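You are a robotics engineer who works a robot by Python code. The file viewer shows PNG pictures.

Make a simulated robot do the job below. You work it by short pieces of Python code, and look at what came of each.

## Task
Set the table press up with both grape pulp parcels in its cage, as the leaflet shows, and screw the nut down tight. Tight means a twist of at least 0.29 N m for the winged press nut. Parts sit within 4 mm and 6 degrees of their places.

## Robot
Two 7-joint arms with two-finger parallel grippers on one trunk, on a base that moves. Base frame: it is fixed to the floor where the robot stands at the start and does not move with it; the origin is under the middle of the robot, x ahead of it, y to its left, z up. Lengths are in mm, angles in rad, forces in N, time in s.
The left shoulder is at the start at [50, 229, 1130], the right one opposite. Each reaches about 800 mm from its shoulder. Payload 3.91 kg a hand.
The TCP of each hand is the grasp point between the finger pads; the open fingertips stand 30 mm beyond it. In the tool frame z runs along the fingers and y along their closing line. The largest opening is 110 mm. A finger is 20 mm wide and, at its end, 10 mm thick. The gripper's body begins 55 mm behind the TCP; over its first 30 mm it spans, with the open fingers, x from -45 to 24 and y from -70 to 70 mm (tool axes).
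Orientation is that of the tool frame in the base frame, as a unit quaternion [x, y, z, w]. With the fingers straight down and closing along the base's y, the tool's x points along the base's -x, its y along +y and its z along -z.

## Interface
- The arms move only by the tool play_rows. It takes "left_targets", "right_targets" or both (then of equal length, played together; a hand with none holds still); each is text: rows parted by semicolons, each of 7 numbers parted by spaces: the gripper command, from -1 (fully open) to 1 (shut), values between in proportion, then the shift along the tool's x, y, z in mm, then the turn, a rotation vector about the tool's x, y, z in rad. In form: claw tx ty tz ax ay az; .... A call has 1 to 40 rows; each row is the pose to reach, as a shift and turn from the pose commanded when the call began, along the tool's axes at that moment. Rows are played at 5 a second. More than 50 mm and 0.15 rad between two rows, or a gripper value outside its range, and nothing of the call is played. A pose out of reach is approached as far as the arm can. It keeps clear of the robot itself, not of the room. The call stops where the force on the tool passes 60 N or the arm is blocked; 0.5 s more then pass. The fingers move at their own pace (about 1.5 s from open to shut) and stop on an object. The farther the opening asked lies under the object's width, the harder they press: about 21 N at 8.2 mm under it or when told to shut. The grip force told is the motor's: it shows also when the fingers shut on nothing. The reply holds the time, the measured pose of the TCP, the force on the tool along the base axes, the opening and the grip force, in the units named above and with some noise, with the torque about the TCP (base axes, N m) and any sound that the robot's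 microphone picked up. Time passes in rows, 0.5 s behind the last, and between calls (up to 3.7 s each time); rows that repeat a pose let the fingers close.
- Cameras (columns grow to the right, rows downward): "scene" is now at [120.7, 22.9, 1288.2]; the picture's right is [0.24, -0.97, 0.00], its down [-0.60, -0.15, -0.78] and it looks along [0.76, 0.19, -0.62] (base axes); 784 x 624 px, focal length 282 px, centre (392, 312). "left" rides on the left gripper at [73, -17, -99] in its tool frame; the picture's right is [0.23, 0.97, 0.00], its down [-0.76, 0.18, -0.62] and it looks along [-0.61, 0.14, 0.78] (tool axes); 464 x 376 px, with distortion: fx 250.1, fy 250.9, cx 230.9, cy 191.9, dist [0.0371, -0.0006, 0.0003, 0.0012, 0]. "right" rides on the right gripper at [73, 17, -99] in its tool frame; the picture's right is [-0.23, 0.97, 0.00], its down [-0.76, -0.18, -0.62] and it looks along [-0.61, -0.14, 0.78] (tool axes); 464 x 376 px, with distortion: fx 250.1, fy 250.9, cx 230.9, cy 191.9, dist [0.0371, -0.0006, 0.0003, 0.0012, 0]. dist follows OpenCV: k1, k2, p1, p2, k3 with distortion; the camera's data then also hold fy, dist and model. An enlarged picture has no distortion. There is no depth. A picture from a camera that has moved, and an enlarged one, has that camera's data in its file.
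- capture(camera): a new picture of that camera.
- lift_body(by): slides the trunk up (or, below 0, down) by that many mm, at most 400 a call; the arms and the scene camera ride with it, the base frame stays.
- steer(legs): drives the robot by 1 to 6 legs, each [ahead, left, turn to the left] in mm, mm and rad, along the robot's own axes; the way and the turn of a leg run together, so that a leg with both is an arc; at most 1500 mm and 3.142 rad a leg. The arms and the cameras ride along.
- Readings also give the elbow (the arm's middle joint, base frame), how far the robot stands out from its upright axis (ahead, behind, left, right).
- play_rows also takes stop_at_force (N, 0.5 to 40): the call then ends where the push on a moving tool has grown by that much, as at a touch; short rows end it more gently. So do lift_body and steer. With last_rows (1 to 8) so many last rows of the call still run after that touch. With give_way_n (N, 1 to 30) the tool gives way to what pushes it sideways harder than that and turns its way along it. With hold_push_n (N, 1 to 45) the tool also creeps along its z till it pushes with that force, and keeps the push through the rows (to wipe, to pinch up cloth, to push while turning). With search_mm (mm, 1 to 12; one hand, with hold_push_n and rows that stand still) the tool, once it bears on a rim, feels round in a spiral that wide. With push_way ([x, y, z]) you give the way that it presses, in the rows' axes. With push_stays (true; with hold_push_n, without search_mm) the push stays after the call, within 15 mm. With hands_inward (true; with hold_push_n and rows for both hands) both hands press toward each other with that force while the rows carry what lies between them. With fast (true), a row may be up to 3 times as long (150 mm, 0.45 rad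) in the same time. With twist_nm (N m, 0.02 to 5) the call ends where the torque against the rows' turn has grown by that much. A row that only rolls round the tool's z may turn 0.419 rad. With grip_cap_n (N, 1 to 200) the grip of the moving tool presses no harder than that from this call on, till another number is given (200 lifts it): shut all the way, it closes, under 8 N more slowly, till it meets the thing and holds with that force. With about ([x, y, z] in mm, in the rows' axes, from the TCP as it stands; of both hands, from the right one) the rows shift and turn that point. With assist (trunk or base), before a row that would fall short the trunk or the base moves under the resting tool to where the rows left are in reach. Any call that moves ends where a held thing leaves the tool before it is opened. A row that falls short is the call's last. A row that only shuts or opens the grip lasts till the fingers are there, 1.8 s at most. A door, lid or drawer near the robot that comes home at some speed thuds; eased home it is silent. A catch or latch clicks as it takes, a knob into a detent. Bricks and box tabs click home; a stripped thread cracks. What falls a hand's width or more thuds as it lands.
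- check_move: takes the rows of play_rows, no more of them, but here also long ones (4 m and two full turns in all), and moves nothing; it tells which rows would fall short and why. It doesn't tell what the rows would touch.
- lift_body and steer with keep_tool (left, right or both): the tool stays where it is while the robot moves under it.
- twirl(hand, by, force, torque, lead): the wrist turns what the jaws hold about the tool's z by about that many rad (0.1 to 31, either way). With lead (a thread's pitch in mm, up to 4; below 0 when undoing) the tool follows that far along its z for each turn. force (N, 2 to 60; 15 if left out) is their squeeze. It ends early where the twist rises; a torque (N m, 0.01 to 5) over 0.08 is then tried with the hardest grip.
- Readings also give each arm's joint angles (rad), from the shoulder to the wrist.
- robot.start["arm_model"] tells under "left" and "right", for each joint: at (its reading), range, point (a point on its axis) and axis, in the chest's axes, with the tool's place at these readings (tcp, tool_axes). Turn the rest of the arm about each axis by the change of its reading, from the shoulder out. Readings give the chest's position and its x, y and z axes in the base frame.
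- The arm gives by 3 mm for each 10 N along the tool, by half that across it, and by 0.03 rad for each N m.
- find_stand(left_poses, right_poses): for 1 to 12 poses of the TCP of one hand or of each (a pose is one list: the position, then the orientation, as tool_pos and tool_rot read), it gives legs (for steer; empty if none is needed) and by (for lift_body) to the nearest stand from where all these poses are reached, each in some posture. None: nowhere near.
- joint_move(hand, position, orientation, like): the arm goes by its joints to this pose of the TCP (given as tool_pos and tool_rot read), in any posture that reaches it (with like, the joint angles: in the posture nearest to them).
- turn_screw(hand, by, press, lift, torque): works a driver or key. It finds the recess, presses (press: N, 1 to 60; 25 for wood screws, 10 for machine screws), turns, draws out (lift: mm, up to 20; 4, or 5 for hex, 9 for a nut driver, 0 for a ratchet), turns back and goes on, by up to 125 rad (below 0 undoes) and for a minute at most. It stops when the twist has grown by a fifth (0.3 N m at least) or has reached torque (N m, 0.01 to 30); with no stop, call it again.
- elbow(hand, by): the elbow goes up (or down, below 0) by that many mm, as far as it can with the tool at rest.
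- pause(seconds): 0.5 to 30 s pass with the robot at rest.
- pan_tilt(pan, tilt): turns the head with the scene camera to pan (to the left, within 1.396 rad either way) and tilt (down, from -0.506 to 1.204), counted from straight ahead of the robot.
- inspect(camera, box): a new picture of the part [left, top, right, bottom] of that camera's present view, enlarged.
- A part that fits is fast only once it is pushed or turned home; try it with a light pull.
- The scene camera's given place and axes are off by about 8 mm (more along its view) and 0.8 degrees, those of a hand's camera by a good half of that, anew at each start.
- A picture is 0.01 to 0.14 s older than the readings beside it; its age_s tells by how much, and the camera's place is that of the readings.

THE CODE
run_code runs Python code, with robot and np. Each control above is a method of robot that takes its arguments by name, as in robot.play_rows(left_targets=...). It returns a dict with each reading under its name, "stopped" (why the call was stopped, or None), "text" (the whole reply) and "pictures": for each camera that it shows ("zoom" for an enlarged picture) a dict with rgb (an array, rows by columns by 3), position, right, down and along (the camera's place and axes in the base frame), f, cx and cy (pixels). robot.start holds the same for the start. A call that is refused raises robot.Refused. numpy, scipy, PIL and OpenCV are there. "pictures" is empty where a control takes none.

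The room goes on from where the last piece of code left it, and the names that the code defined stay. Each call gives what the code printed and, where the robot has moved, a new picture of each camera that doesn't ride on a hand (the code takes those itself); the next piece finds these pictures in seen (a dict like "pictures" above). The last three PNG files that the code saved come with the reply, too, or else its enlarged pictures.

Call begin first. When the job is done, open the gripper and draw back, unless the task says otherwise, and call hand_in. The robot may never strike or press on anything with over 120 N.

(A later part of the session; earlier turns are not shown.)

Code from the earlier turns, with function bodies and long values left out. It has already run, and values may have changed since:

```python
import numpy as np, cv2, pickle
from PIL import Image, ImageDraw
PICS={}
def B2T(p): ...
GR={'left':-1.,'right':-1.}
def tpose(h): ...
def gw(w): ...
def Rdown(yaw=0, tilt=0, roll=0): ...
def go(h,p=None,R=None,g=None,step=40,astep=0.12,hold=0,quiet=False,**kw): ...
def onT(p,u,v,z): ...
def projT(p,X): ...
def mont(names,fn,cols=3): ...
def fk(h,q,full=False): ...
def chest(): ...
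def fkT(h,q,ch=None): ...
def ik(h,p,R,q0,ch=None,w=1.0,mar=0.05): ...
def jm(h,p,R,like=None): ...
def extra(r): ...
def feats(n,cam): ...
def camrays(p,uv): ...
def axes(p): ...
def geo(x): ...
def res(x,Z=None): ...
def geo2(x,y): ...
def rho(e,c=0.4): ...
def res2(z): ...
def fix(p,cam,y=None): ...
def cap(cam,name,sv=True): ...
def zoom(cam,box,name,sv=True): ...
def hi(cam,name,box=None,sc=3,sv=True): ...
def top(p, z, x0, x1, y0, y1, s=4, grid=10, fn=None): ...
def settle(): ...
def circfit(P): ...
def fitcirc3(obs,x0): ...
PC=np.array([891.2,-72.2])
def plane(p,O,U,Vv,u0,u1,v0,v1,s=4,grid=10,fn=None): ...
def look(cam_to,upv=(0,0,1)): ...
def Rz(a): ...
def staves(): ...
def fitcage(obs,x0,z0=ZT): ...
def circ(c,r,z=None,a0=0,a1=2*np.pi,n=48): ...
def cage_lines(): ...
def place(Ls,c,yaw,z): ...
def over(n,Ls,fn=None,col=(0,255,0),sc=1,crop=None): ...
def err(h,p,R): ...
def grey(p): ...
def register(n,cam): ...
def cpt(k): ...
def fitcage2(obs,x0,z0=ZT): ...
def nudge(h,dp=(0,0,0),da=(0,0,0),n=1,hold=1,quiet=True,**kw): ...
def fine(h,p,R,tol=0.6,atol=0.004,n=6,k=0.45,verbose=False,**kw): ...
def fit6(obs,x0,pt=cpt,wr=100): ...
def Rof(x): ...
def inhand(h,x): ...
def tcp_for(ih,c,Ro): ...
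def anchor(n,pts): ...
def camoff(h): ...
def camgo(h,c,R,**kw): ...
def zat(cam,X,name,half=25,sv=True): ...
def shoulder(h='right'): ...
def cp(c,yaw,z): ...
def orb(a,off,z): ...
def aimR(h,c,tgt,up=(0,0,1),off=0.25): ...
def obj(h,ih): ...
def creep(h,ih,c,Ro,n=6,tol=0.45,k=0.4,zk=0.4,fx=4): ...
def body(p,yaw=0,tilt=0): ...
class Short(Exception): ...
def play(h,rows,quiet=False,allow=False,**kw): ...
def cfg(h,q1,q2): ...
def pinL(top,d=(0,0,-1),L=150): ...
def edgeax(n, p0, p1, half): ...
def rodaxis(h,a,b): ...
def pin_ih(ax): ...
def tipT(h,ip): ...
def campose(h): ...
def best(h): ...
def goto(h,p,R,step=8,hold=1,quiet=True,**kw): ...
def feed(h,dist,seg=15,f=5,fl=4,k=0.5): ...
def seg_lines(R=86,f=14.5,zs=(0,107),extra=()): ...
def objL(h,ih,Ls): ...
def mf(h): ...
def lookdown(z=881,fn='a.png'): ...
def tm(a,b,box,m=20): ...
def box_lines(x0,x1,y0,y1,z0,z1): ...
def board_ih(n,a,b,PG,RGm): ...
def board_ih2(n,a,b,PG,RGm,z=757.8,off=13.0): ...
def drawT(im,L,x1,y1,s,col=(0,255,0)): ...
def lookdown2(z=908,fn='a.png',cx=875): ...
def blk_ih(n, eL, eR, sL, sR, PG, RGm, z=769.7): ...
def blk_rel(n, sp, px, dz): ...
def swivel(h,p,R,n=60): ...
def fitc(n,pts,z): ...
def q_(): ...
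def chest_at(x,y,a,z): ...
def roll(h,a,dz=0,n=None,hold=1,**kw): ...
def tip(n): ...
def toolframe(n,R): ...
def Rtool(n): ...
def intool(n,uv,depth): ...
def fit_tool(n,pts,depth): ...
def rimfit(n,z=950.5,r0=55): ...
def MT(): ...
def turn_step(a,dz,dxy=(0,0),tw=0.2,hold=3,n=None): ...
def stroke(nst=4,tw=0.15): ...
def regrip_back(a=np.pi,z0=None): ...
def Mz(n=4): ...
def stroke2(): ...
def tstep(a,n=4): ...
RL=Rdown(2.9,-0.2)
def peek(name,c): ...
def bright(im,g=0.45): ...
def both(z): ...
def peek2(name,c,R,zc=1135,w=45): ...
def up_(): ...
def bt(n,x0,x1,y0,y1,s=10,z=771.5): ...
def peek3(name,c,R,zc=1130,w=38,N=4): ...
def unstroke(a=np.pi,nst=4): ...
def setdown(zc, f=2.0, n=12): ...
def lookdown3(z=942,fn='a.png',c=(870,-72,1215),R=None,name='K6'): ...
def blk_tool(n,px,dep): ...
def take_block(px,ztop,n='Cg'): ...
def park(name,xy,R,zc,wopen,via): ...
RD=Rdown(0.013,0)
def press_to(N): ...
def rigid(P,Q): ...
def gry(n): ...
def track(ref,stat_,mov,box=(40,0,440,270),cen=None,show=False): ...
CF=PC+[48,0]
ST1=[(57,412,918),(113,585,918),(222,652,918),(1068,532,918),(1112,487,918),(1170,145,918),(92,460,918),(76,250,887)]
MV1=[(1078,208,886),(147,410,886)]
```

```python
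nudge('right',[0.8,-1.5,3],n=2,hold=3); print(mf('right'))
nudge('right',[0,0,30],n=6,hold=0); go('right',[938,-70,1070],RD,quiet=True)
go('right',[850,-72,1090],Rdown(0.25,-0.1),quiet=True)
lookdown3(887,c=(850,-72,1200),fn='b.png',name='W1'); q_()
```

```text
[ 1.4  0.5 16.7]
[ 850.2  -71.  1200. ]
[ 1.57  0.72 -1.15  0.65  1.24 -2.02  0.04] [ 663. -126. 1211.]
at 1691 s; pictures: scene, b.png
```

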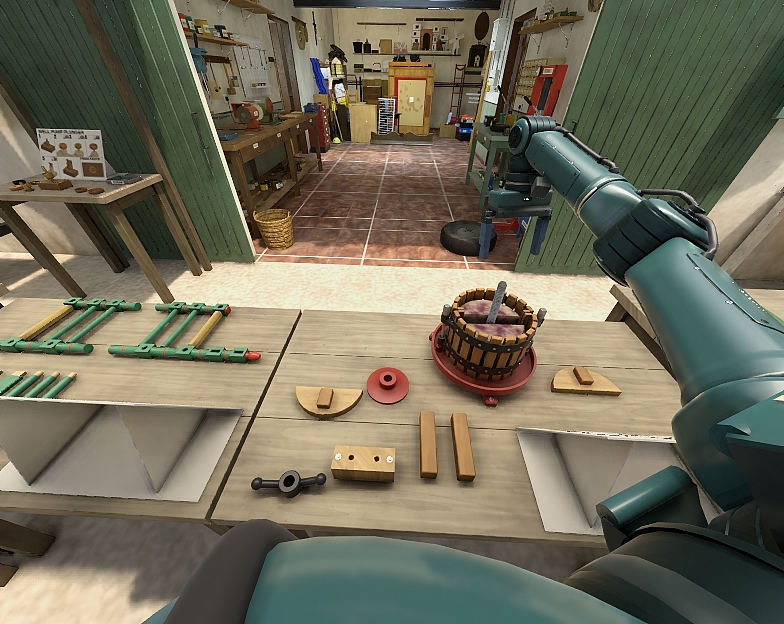

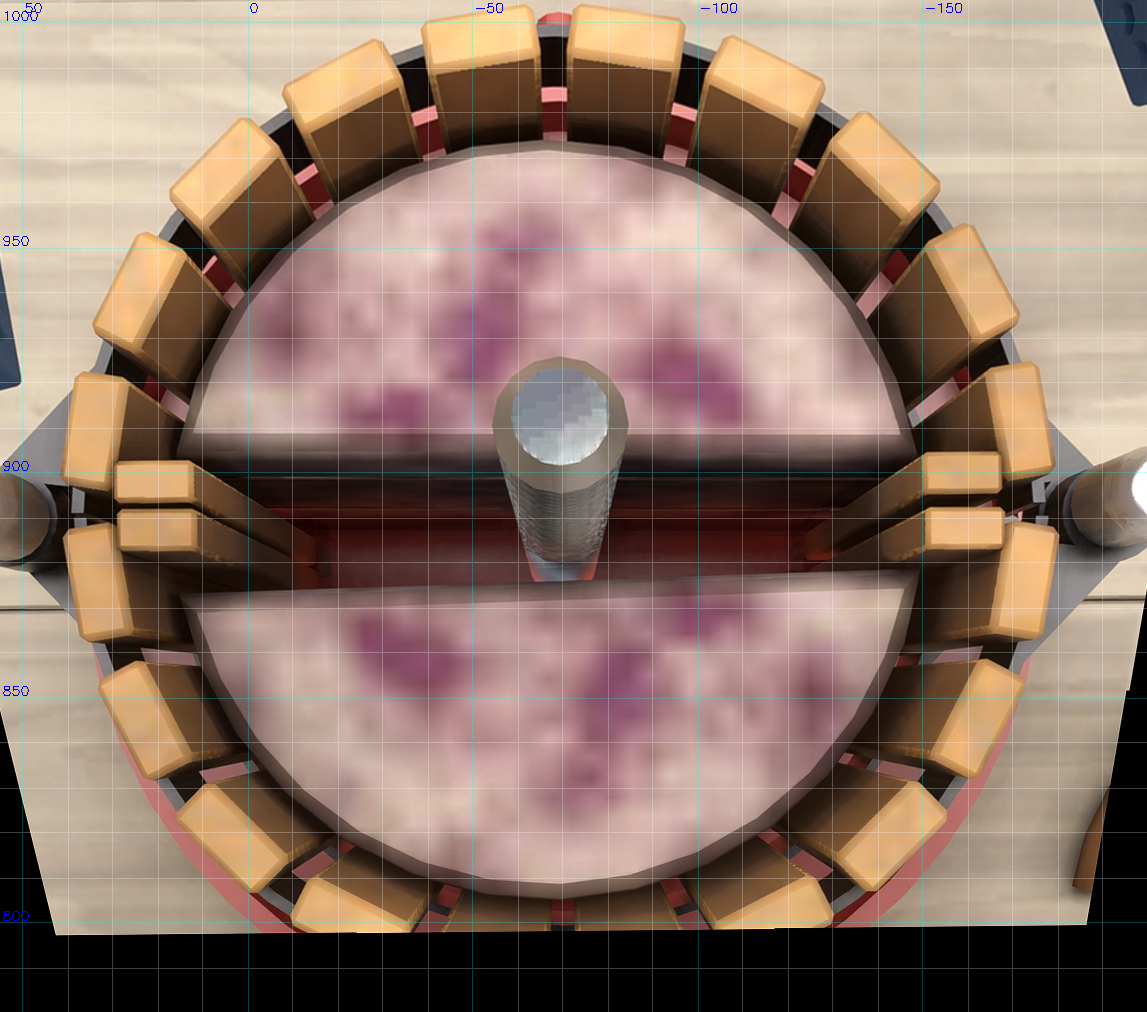

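```python
def on_parcel(xy,R,w=84,N=20):
    go('right',[xy[0],xy[1],1070],R,g=gw(w),hold=2,quiet=True)
    goto('right',[xy[0],xy[1],960],R,step=12,hold=2,stop_at_force=4)
    goto('right',[xy[0],xy[1],928],R,step=5,hold=2,stop_at_force=3)
    nudge('right',[0,0,-11],n=11,hold=1,stop_at_force=3); nudge('right',hold=3); press_to(N)
def wiggle(A,cyc=1,end=0.0):
    seq=[]
    for c in range(cyc): seq+=[A*0.5,A,A,A*0.33,-A*0.33,-A,-A,-A*0.5,0]
    seq+=[end]*3
    play('right',[[GR['right'],0,0,0,0,0,-a] for a in seq],True)
    p,R=best('right'); print('wig',p.round(1),'yaw %.4f'%np.arctan2(-R[0,1],R[1,1]),mf('right'),MT())
def null_xy():
    for i in range(3):
        F=mf('right')
        if np.hypot(*F[:2])<1.2: break
        nudge('right',[F[0]*0.25,F[1]*0.35,0],hold=3)
    print('null',best('right')[0].round(1),mf('right'),MT())
on_parcel((936,-69),RD); null_xy()
hi('right','D1',(40,0,440,270),sc=3); P0=best('right')[0]
nudge('right',[0,-2.5,0],n=2,hold=3); print(best('right')[0].round(1),mf('right'),MT())
wiggle(0.03)
hi('right','D2',(40,0,440,270),sc=3)
```

```text
goto right [935.2 -70.6 960.9] err [ 0.8  1.6 -0.9] [ 0.002 -0.    -0.005] F [-0.6 -0.4  0.2]
  goto right [938.2 -69.8 927.1] err [-2.2  0.8  0.9] [-0.005 -0.005  0.005] F [0.4 0.1 0. ]
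right t 1701.3 p [936.9 -68.1 921.6] z [-0.006  0.003 -1.   ] yaw 0.007 w 83.7 gf 0.0 F [ 0.4  0.5 -0.5] M [-0.02 -0.02 -0.01] stop: stopped in row 9 (right hand): the force on the tool changed by as much as was asked; the commanded pose now lies on the row's line, as far along as the tool got
  >> stopped in row 9 (right hand): the force on the tool changed by as much as was asked; the commanded pose now lies on the row's line, as far along as the tool got
press [937.1 -68.5 920.5] [-1.6 -1.  18.2] [-0.26  0.13  0.  ]
null [937.1 -68.2 920.7] [ 1.1  0.2 17.9] [-0.27  0.12  0.02]
[937.1 -68.4 920.4] [ 0.1  4.3 17.6] [-0.35  0.18 -0.05]
wig [937.2 -69.9 920.7] yaw -0.0028 [ 0.7  1.6 18.3] [-0.18  0.14 -0.22]
at 1712 s; pictures: scene, D1.png, D2.png
```

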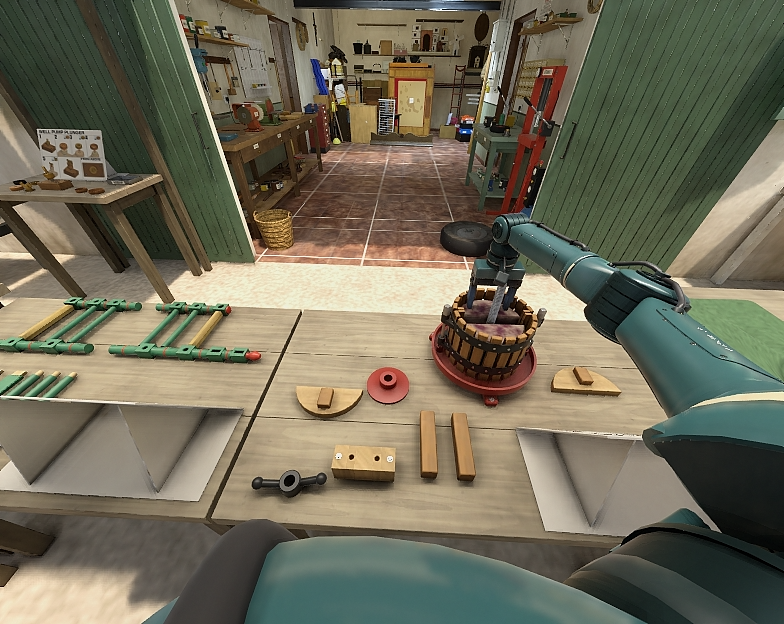

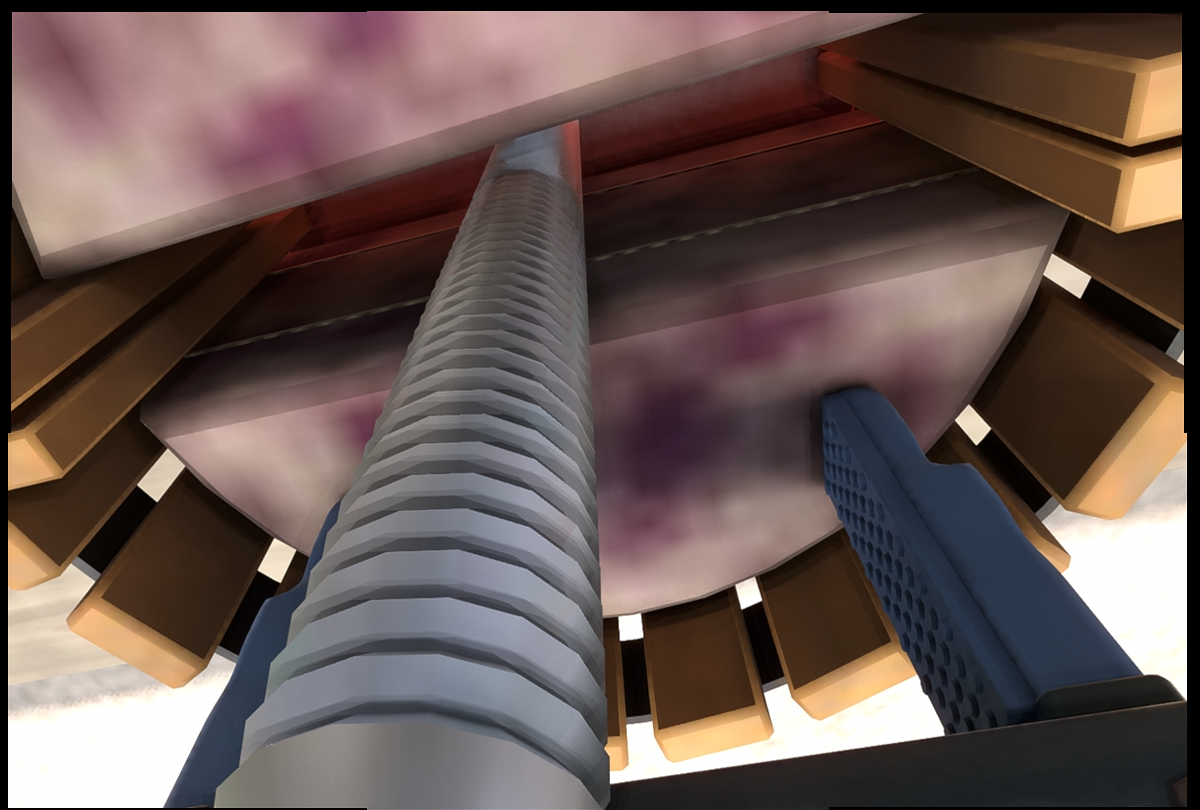

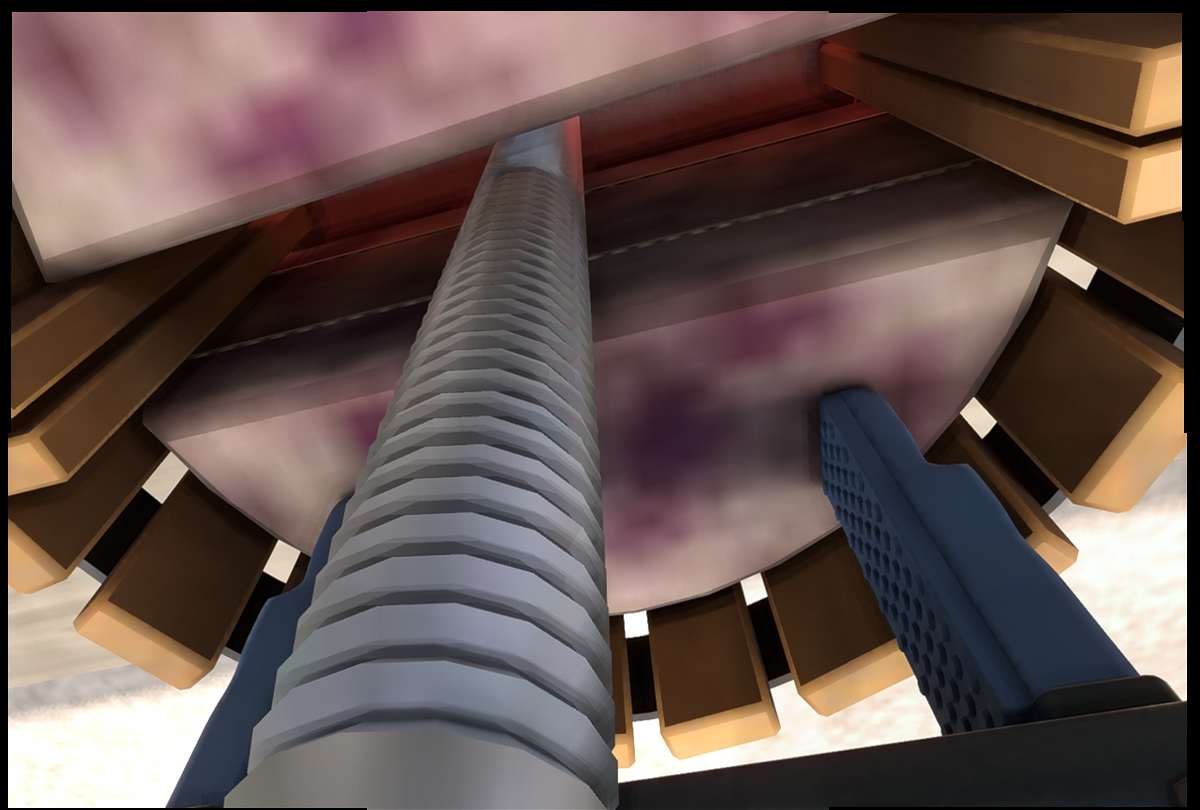

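```python
nudge('right',[0,0,0],[-0.004,0,-0.009],hold=3); print(mf('right'),MT())
press_to(11); null_xy()
def drag(dirv,steps=12,ds=0.6):
    P0=best('right')[0]; u=np.array(dirv,float); u/=np.linalg.norm(u); v=np.array([-u[1],u[0]]); Fp=0; tot=0
    for i in range(steps):
        F=mf('right'); c=np.clip(F[:2]@v*0.15,-0.3,0.3); tot+=ds
        nudge('right',[*(u*ds+v*c),0],hold=3); F=mf('right'); p=best('right')[0]; Fa=-F[:2]@u
        print('cmd %.1f'%tot,(p-P0).round(1),F,MT())
        if Fa<Fp-1.5 or (p-P0)[:2]@u>2.2: break
        Fp=max(Fp,Fa)
hi('right','D1',(40,0,440,270),sc=3)
drag([0,-1])
hi('right','D2',(40,0,440,270),sc=3)
```

```text
[ 1.3  1.3 17.5] [-0.17  0.13 -0.01]
press [937.4 -69.9 920.5] [-1.3  2.2 12.5] [-0.11  0.16 -0.03]
null [937.7 -69.8 920.6] [ 1.7 -1.5 13.4] [-0.1   0.05  0.07]
cmd 0.6 [-0.1 -0.  -0.3] [ 0.9 -0.4 13.2] [-0.14  0.08  0.03]
cmd 1.2 [-0.1 -0.1 -0.4] [ 1.4  1.8 12.8] [-0.17  0.12  0.01]
cmd 1.8 [-0.1 -0.1 -0.4] [ 1.4  1.6 13. ] [-0.15  0.06  0.02]
cmd 2.4 [-0.1 -0.1 -0.3] [ 0.9  3.  12.9] [-0.17  0.11 -0.04]
cmd 3.0 [-0.1 -0.  -0.3] [ 1.   4.4 12.9] [-0.2   0.15 -0.07]
cmd 3.6 [-0.1 -0.1 -0.3] [ 0.8  4.9 12.7] [-0.21  0.07 -0.07]
cmd 4.2 [ 0.8 -0.  -0.1] [-1.   5.4 12.8] [-0.11  0.12 -0.07]
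cmd 4.8 [ 0.8 -0.  -0.1] [-0.9  6.1 12.5] [-0.11  0.17 -0.12]
cmd 5.4 [ 0.8 -0.2  0.2] [ 0.1  6.2 12.4] [-0.2   0.16 -0.1 ]
cmd 6.0 [ 0.8 -0.6 -0. ] [ 0.3  7.3 12.2] [-0.14  0.09 -0.12]
cmd 6.6 [ 0.8 -0.9  0. ] [ 0.3  7.  12.3] [-0.16  0.11 -0.17]
cmd 7.2 [ 1.1 -1.   0.3] [ 0.9  7.5 12.3] [-0.25  0.18 -0.14]
at 1729 s; pictures: scene, D1.png, D2.png
```

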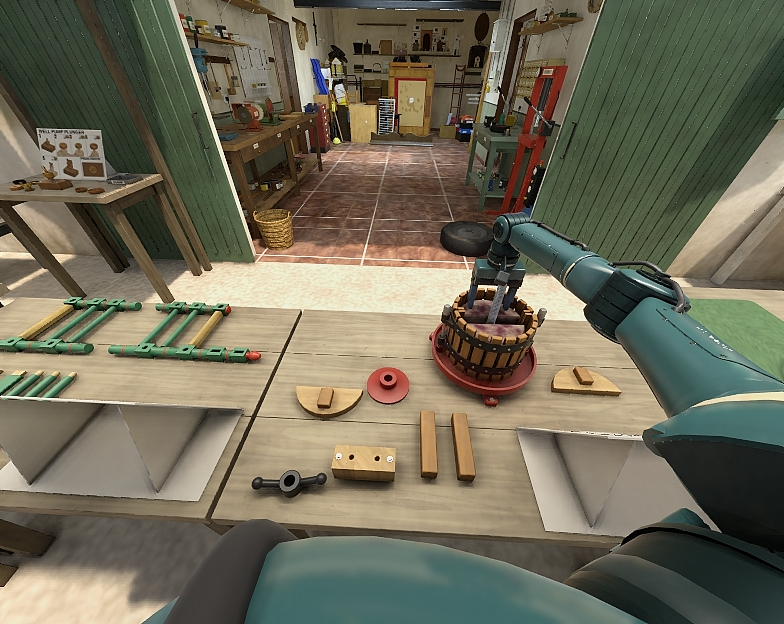

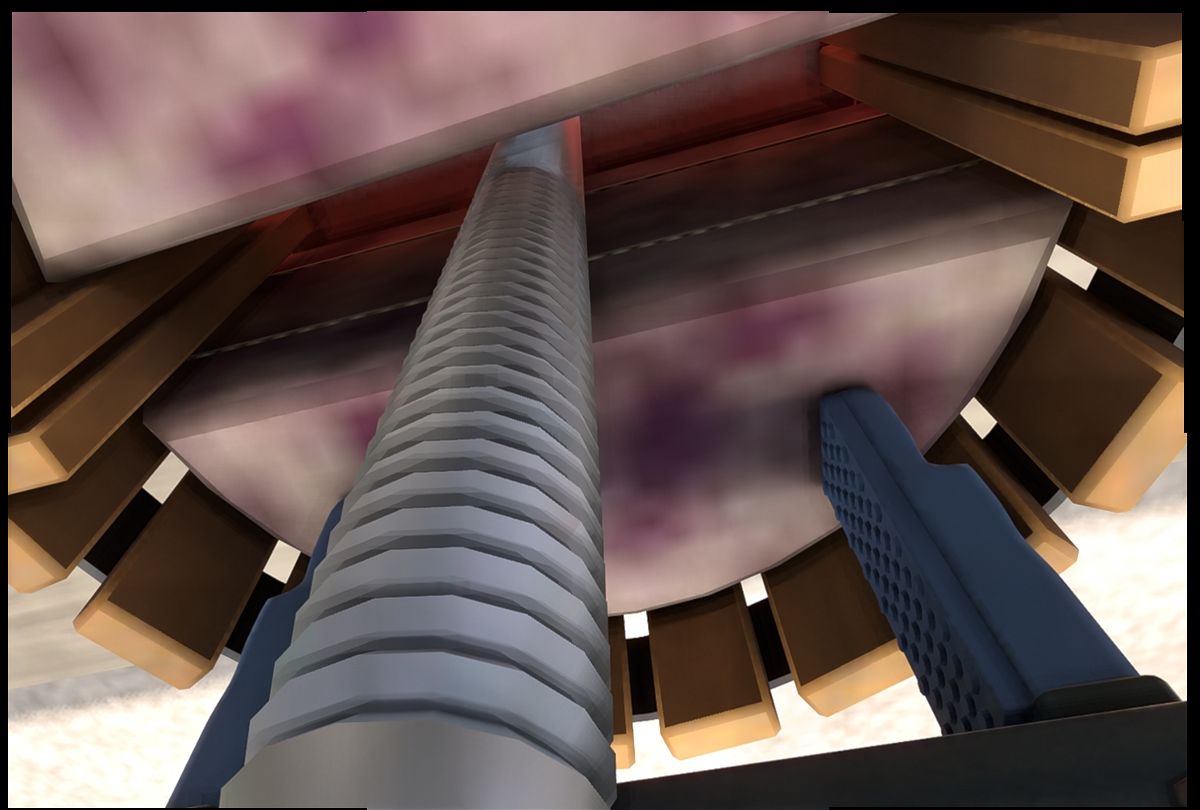

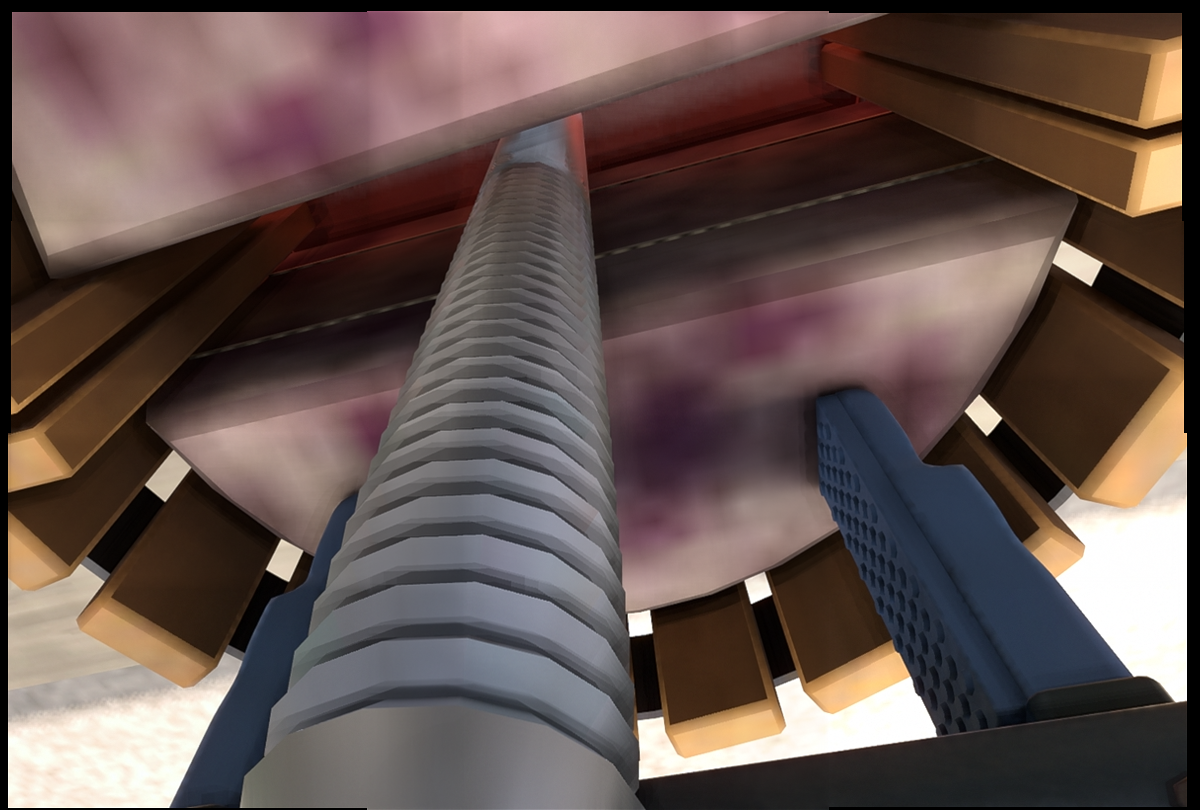

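```python
drag([0,-1],steps=7,ds=0.5)
hi('right','D2',(40,0,440,270),sc=3)
```

```text
cmd 0.5 [-0.2  0.1  0.1] [-0.1  9.2 13.4] [-0.21  0.11 -0.13]
cmd 1.0 [-0.7 -0.8  0.6] [ 0.2  9.5 12. ] [-0.23  0.09 -0.07]
cmd 1.5 [-0.8 -0.8  0.6] [ 0.2  9.5 12.7] [-0.26  0.1  -0.03]
cmd 2.0 [-0.8 -1.   0.6] [-0.3  9.5 12.2] [-0.1   0.1  -0.04]
cmd 2.5 [-0.4 -1.   0.3] [ 0.2  9.9 12.4] [-0.09  0.12 -0.05]
cmd 3.0 [-0.4 -1.2  0.4] [-0.1 10.2 13.9] [-0.11  0.09 -0.07]
cmd 3.5 [-0.4 -6.9  0.2] [-0.  5. 14.] [-0.2   0.16 -0.08]
at 1735 s; pictures: scene, D2.png
```

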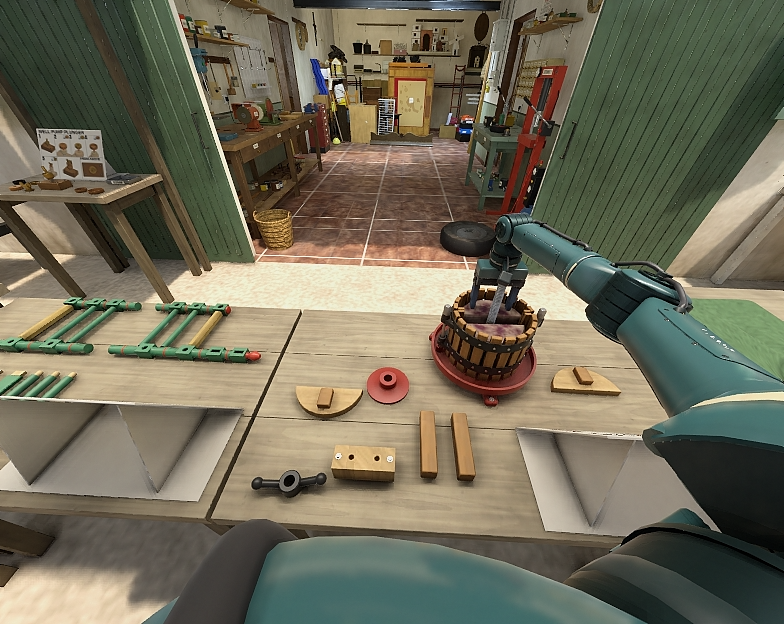

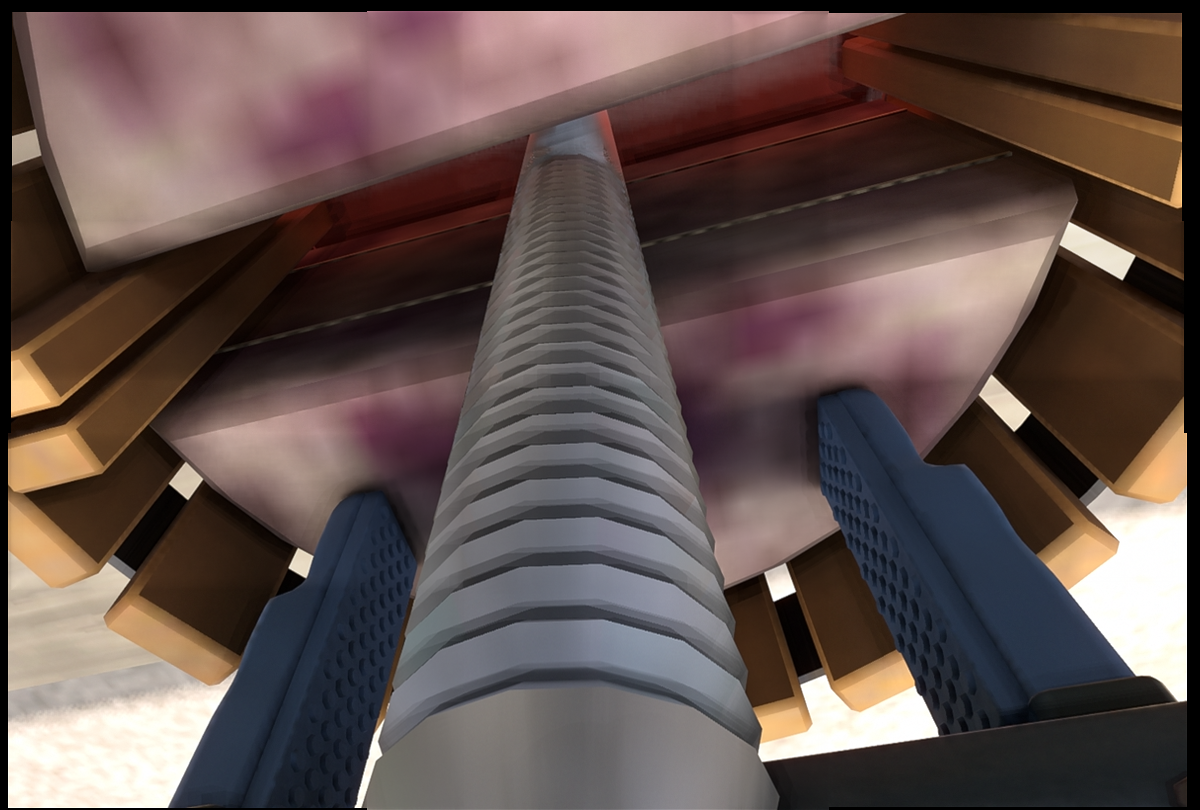

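```python
import inspect as _i
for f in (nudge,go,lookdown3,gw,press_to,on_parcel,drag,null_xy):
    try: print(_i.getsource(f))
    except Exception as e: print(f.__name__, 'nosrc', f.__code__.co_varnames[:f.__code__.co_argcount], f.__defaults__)
print(gw('right'))
```

```text
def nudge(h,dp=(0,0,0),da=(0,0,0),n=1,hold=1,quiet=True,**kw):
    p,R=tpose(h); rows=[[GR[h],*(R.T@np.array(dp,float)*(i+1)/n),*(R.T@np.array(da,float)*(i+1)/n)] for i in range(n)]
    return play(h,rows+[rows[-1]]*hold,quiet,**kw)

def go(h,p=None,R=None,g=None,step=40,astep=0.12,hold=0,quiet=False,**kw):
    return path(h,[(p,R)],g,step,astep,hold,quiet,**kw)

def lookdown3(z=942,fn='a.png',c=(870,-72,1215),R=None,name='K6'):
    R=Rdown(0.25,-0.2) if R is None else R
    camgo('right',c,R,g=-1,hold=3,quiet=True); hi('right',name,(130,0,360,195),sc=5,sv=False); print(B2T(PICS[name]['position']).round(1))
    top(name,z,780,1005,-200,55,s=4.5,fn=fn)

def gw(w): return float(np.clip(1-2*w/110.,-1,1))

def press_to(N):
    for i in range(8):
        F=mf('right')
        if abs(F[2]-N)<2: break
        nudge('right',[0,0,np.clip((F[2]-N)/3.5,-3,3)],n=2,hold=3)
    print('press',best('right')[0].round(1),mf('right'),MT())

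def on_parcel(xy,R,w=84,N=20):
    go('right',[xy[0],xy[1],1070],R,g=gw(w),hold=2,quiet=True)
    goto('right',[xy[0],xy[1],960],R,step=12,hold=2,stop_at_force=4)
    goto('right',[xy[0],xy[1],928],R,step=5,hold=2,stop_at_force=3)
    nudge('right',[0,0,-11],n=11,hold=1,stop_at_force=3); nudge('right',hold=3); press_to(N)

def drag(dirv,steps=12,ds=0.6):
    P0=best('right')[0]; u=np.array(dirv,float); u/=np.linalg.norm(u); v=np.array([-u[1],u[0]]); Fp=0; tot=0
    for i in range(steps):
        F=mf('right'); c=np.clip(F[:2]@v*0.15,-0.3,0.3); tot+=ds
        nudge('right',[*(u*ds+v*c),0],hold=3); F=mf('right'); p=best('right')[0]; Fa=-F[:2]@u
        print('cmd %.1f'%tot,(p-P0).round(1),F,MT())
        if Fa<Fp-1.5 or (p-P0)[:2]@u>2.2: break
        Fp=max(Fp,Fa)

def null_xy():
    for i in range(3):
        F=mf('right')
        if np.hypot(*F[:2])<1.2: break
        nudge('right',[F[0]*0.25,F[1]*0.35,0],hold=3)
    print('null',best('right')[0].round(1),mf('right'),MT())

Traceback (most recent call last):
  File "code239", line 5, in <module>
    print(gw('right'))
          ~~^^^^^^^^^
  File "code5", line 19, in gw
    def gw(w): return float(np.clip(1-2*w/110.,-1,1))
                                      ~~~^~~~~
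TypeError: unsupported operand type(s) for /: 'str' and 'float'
at 1735 s; pictures: none, as the robot has not moved
```

```python
print(best('right')[0].round(1), mf('right'))
nudge('right',[0,2.0,2.0],n=2,hold=2); print(best('right')[0].round(1), mf('right'))
nudge('right',[0,0.5,3.0],n=2,hold=2); print(best('right')[0].round(1), mf('right'))
nudge('right',[0,0,30],n=4,hold=1)
go('right',[938,-72,1070],Rdown(0,0),step=25,quiet=True)
go('right',[850,-72,1090],Rdown(0.25,-0.1),quiet=True)
lookdown3(887,c=(850,-72,1200),fn='b.png',name='W2')
```

```text
[938.4 -77.7 921.1] [-0.  5. 14.]
[938.5 -77.5 921.1] [-1.   1.7 10. ]
[938.1 -77.8 920.7] [-0.7  0.6  4.7]
[ 847.6  -71.5 1200.4]
at 1741 s; pictures: scene, b.png
```

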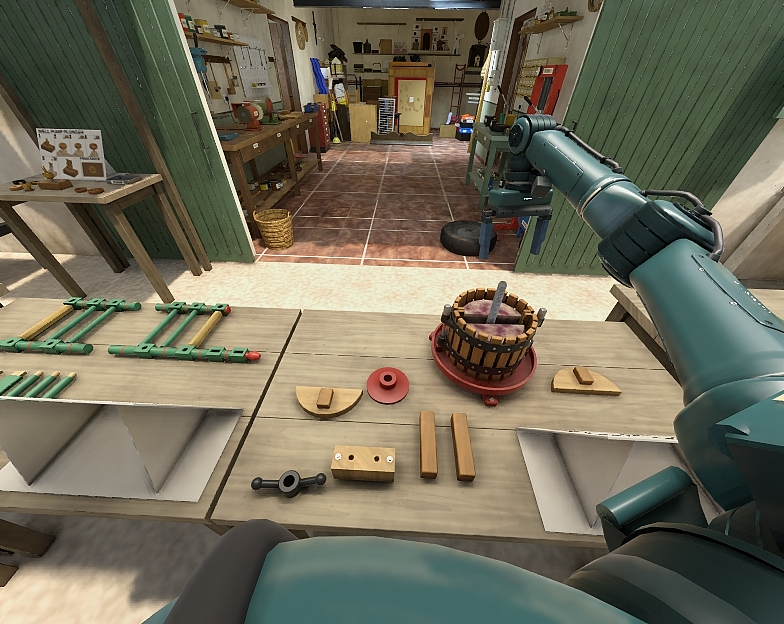

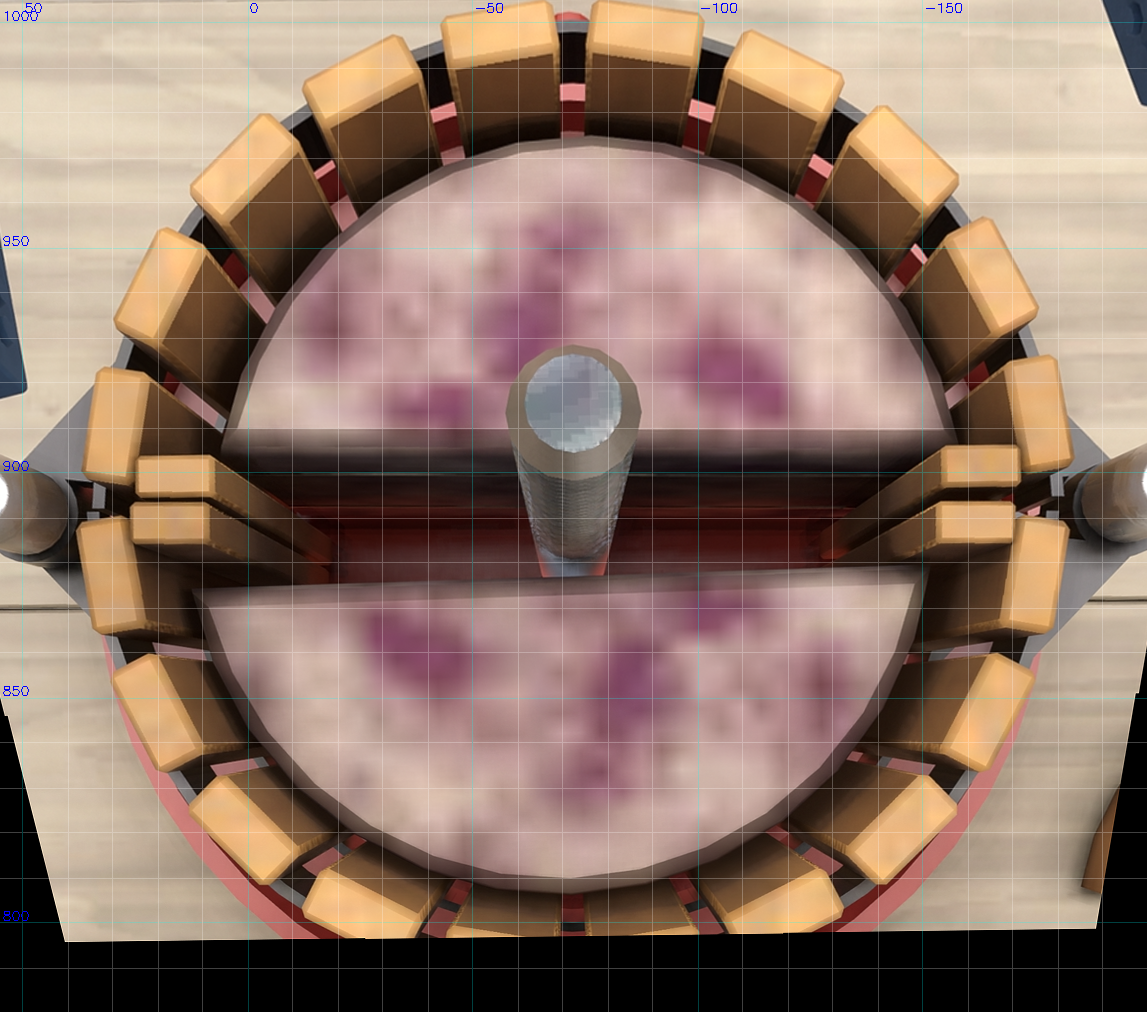

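```python
go('right',[900,-74,1090],Rdown(0,0),quiet=True)
on_parcel((937,-76.5),Rdown(0,0),w=80,N=18)
null_xy()
def pavg(n=4):
    P=[];Fs=[]
    for i in range(n):
        nudge('right',hold=2); P.append(best('right')[0]); Fs.append(mf('right'))
    return np.mean(P,0),np.mean(Fs,0)
def pulse(u,bias,A,back=0):
    p,R=tpose('right'); u=np.array([u[0],u[1],0.]); u/=np.linalg.norm(u)
    seq=[bias*0.5,bias,bias,A,back,0,0,0]
    rows=[[GR['right'],*(R.T@(u*s)),0,0,0] for s in seq]
    play('right',rows,True)
P0,F0=pavg(); print(P0.round(2),F0.round(1))
for A in (7,8.5,10,11.5,13):
    pulse((0,1),4,A); P,F=pavg(2); print(A,(P-P0).round(2),F.round(1),MT())
    if (P-P0)[1]>1.0 or F[1]-F0[1]>1.5: break
```

```text
goto right [936.  -74.  956.9] err [ 1.  -2.5  3.1] [-0.     0.001 -0.001] F [ 0.9 -0.7 -0.3]
  goto right [936.7 -77.6 926.1] err [0.3 1.1 1.9] [-0.001  0.001 -0.002] F [ 0.4  0.6 -1.2]
right t 1753.4 p [937.2 -77.1 920.1] z [ 0.002 -0.    -1.   ] yaw 0.001 w 79.7 gf 0.1 F [-0.1  0.  -0.1] M [-0.01 -0.03 -0.05] stop: stopped in row 11 (right hand): the force on the tool changed by as much as was asked; the commanded pose now lies on the row's line, as far along as the tool got
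  >> stopped in row 11 (right hand): the force on the tool changed by as much as was asked; the commanded pose now lies on the row's line, as far along as the tool got
press [936.3 -77.  920.7] [-1.4 -0.5 17. ] [-0.14  0.19 -0.02]
null [936.3 -76.8 920.6] [ 0.8 -0.4 16.7] [-0.12  0.15  0.01]
[936.29 -76.77 920.6 ] [ 0.9 -0.1 16.6]
7 [-0.07  0.05 -0.14] [ 0.8 -0.2 18.5] [-0.14  0.14  0.  ]
8.5 [-0.08  0.39 -0.04] [ 1.   0.4 16.8] [-0.12  0.12 -0.03]
10 [-0.15  0.53 -0.06] [ 3.4 -0.3 18.5] [-0.11  0.1  -0.01]
11.5 [-0.51  0.5  -0.03] [ 0.8  1.4 20.2] [-0.13  0.15 -0.15]
at 1777 s; pictures: scene
```

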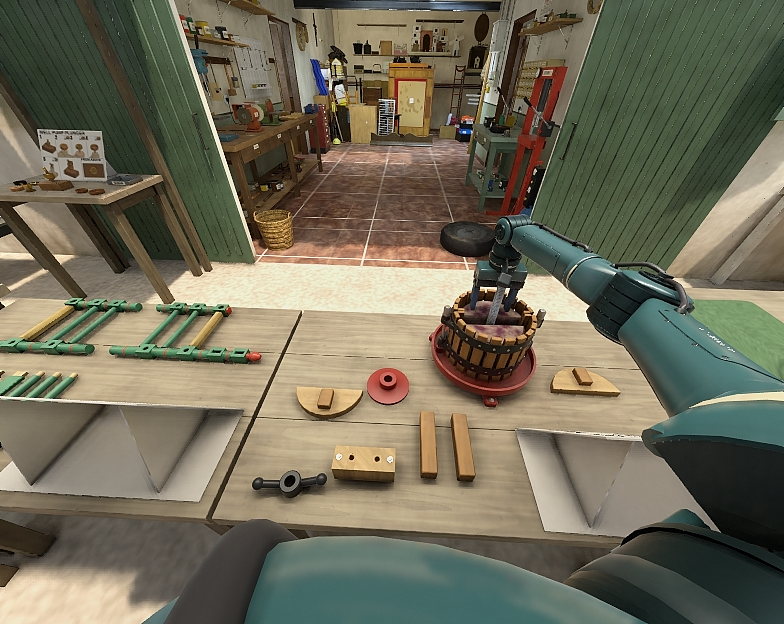

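```python
Pl=P.copy()
for A in (12.5,13.5,14.5,15.5,16.5):
    pulse((0,1),4,A); P,F=pavg(2); print(A,(P-P0).round(2),F.round(1),MT())
    if (P-Pl)[1]>0.8 or F[1]-F0[1]>2.5: break
```

```text
12.5 [-0.36  1.8   0.36] [ 0.6  2.3 16.8] [-0.14  0.14 -0.21]
at 1780 s; pictures: scene
```

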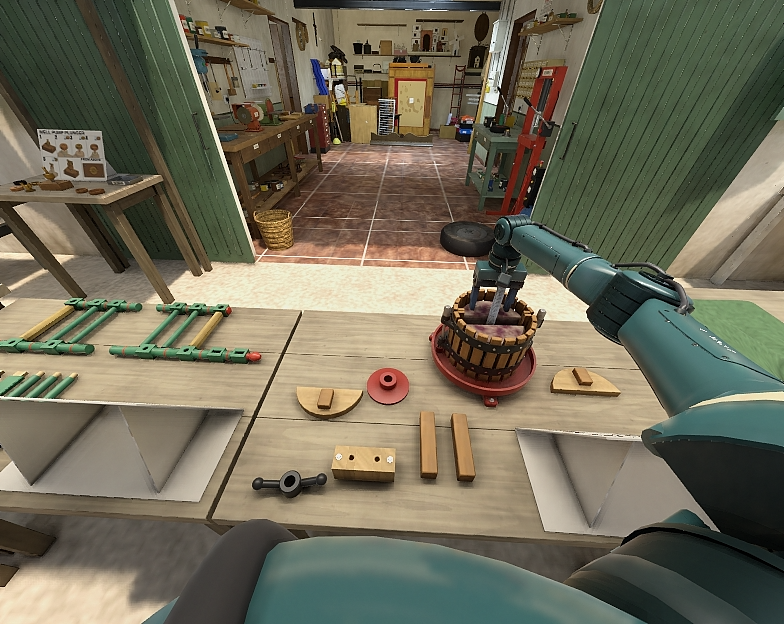

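```python
for A in (13.3,14.0,14.7,15.4):
    pulse((0,1),5,A,back=1); P,F=pavg(2); print(A,(P-P0).round(2),F.round(1),MT())
    if (P-P0)[1]>3.0: break
```

```text
13.3 [-0.85  2.26  0.47] [-1.6  3.9 18.6] [-0.17  0.19 -0.19]
14.0 [-0.21  7.56  0.22] [ 0.7  8.8 17.7] [-0.27  0.15 -0.12]
at 1786 s; pictures: scene
```

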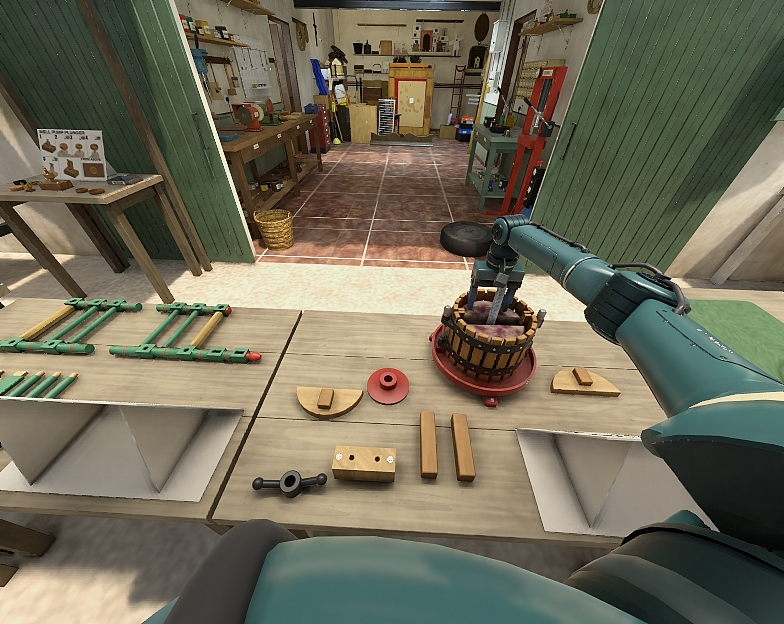

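```python
nudge('right',[0,4,0],n=4,hold=3); null_xy(); P,F=pavg(2); print((P-P0).round(2),F)
hi('right','V1',(0,0,464,376),sc=3,sv=False); top('V1',887,850,1005,-200,55,s=4.5,fn='a.png'); print(B2T(PICS['V1']['position']).round(1))
```

```text
null [935.9 -70.  921.1] [ 1.4 -0.8 16.9] [-0.1   0.12  0.04]
[-0.39  6.87  0.53] [ 1.4  -0.65 17.1 ]
[ 857.   -56.1 1015.5]
at 1792 s; pictures: scene, a.png
```

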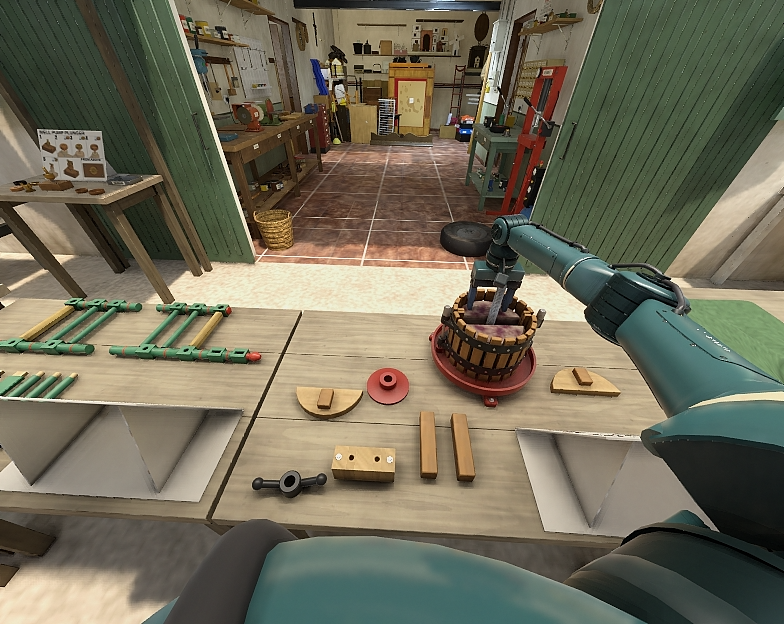

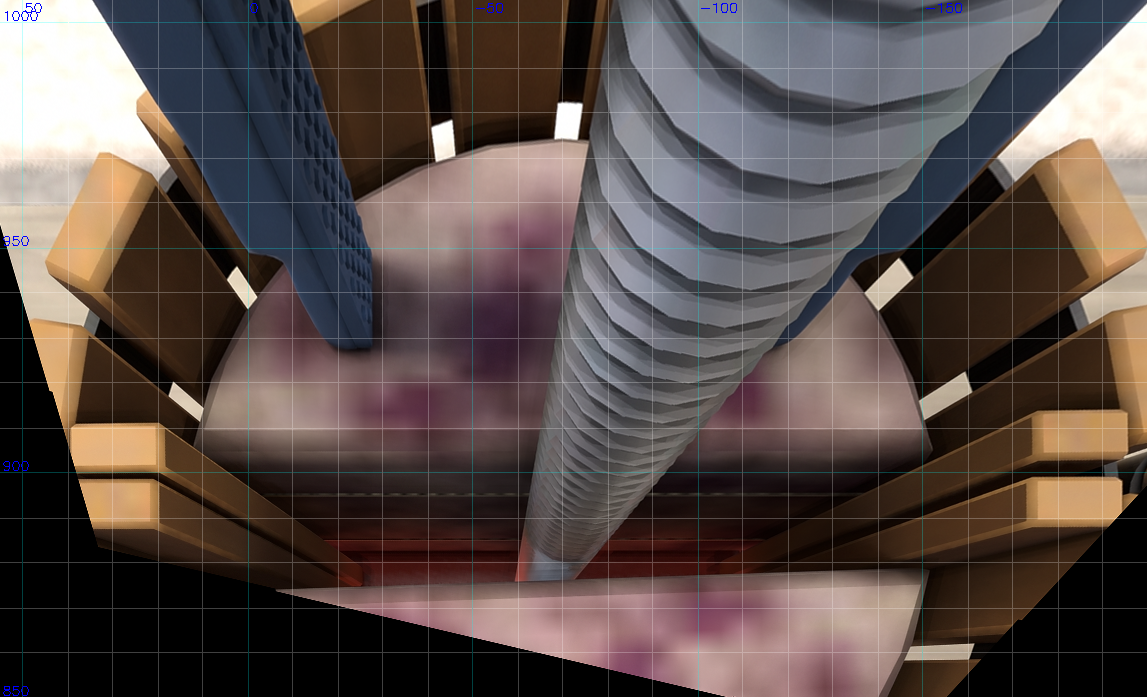

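```python
nudge('right',[0,0,6],n=3,hold=2); nudge('right',[0,0,30],n=4,hold=1)
go('right',[936,-70,1080],Rdown(0,0),step=25,quiet=True)
print(RL.round(3), q_('right') if q_.__code__.co_argcount else q_())
```

```text
[ 1.48  0.79 -1.07  0.79  1.21 -1.83  0.34] [ 656. -147. 1197.]
[[ 0.952 -0.239  0.193]
 [-0.234 -0.971 -0.048]
 [ 0.199  0.    -0.98 ]] None
at 1796 s; pictures: scene
```

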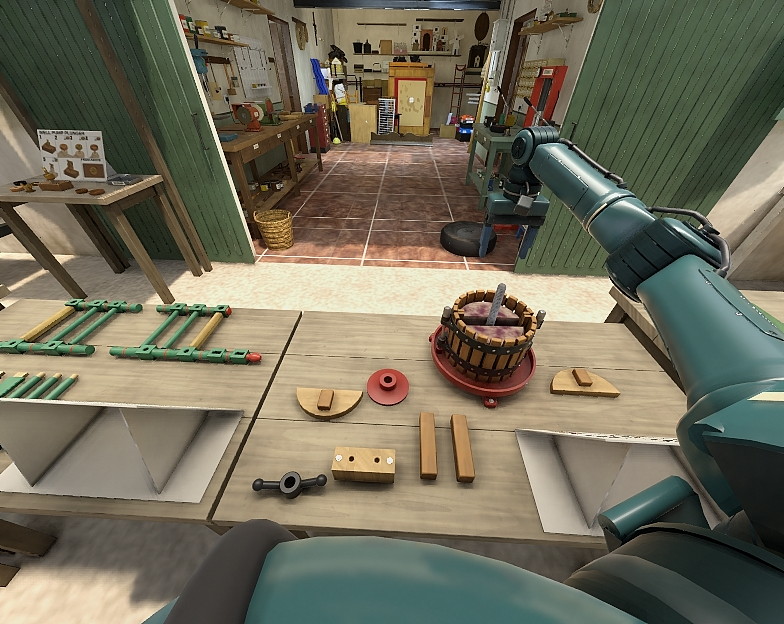

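```python
go('right',[850,-72,1100],Rdown(1.5,0),quiet=True)
RL3=Rdown(2.9,-0.3)
def nadir(name='W3',c=(890.5,-72.2,1210),z=887,fn='b.png',R=RL3):
    camgo('right',c,R,g=-1,hold=4,quiet=True); hi('right',name,(100,0,360,195),sc=5,sv=False); print(B2T(PICS[name]['position']).round(1),best('right')[0].round(1))
    top(name,z,780,1005,-200,55,s=4.5,fn=fn)
nadir(); q_('right') if q_.__code__.co_argcount else q_()
```

```text
[ 892.1  -73.7 1210.4] [ 850.7  -48.5 1096.5]
[ 1.37  1.14 -1.08  1.66  1.24 -1.75 -2.08] [ 604. -242. 1185.]
at 1802 s; pictures: scene, b.png
```

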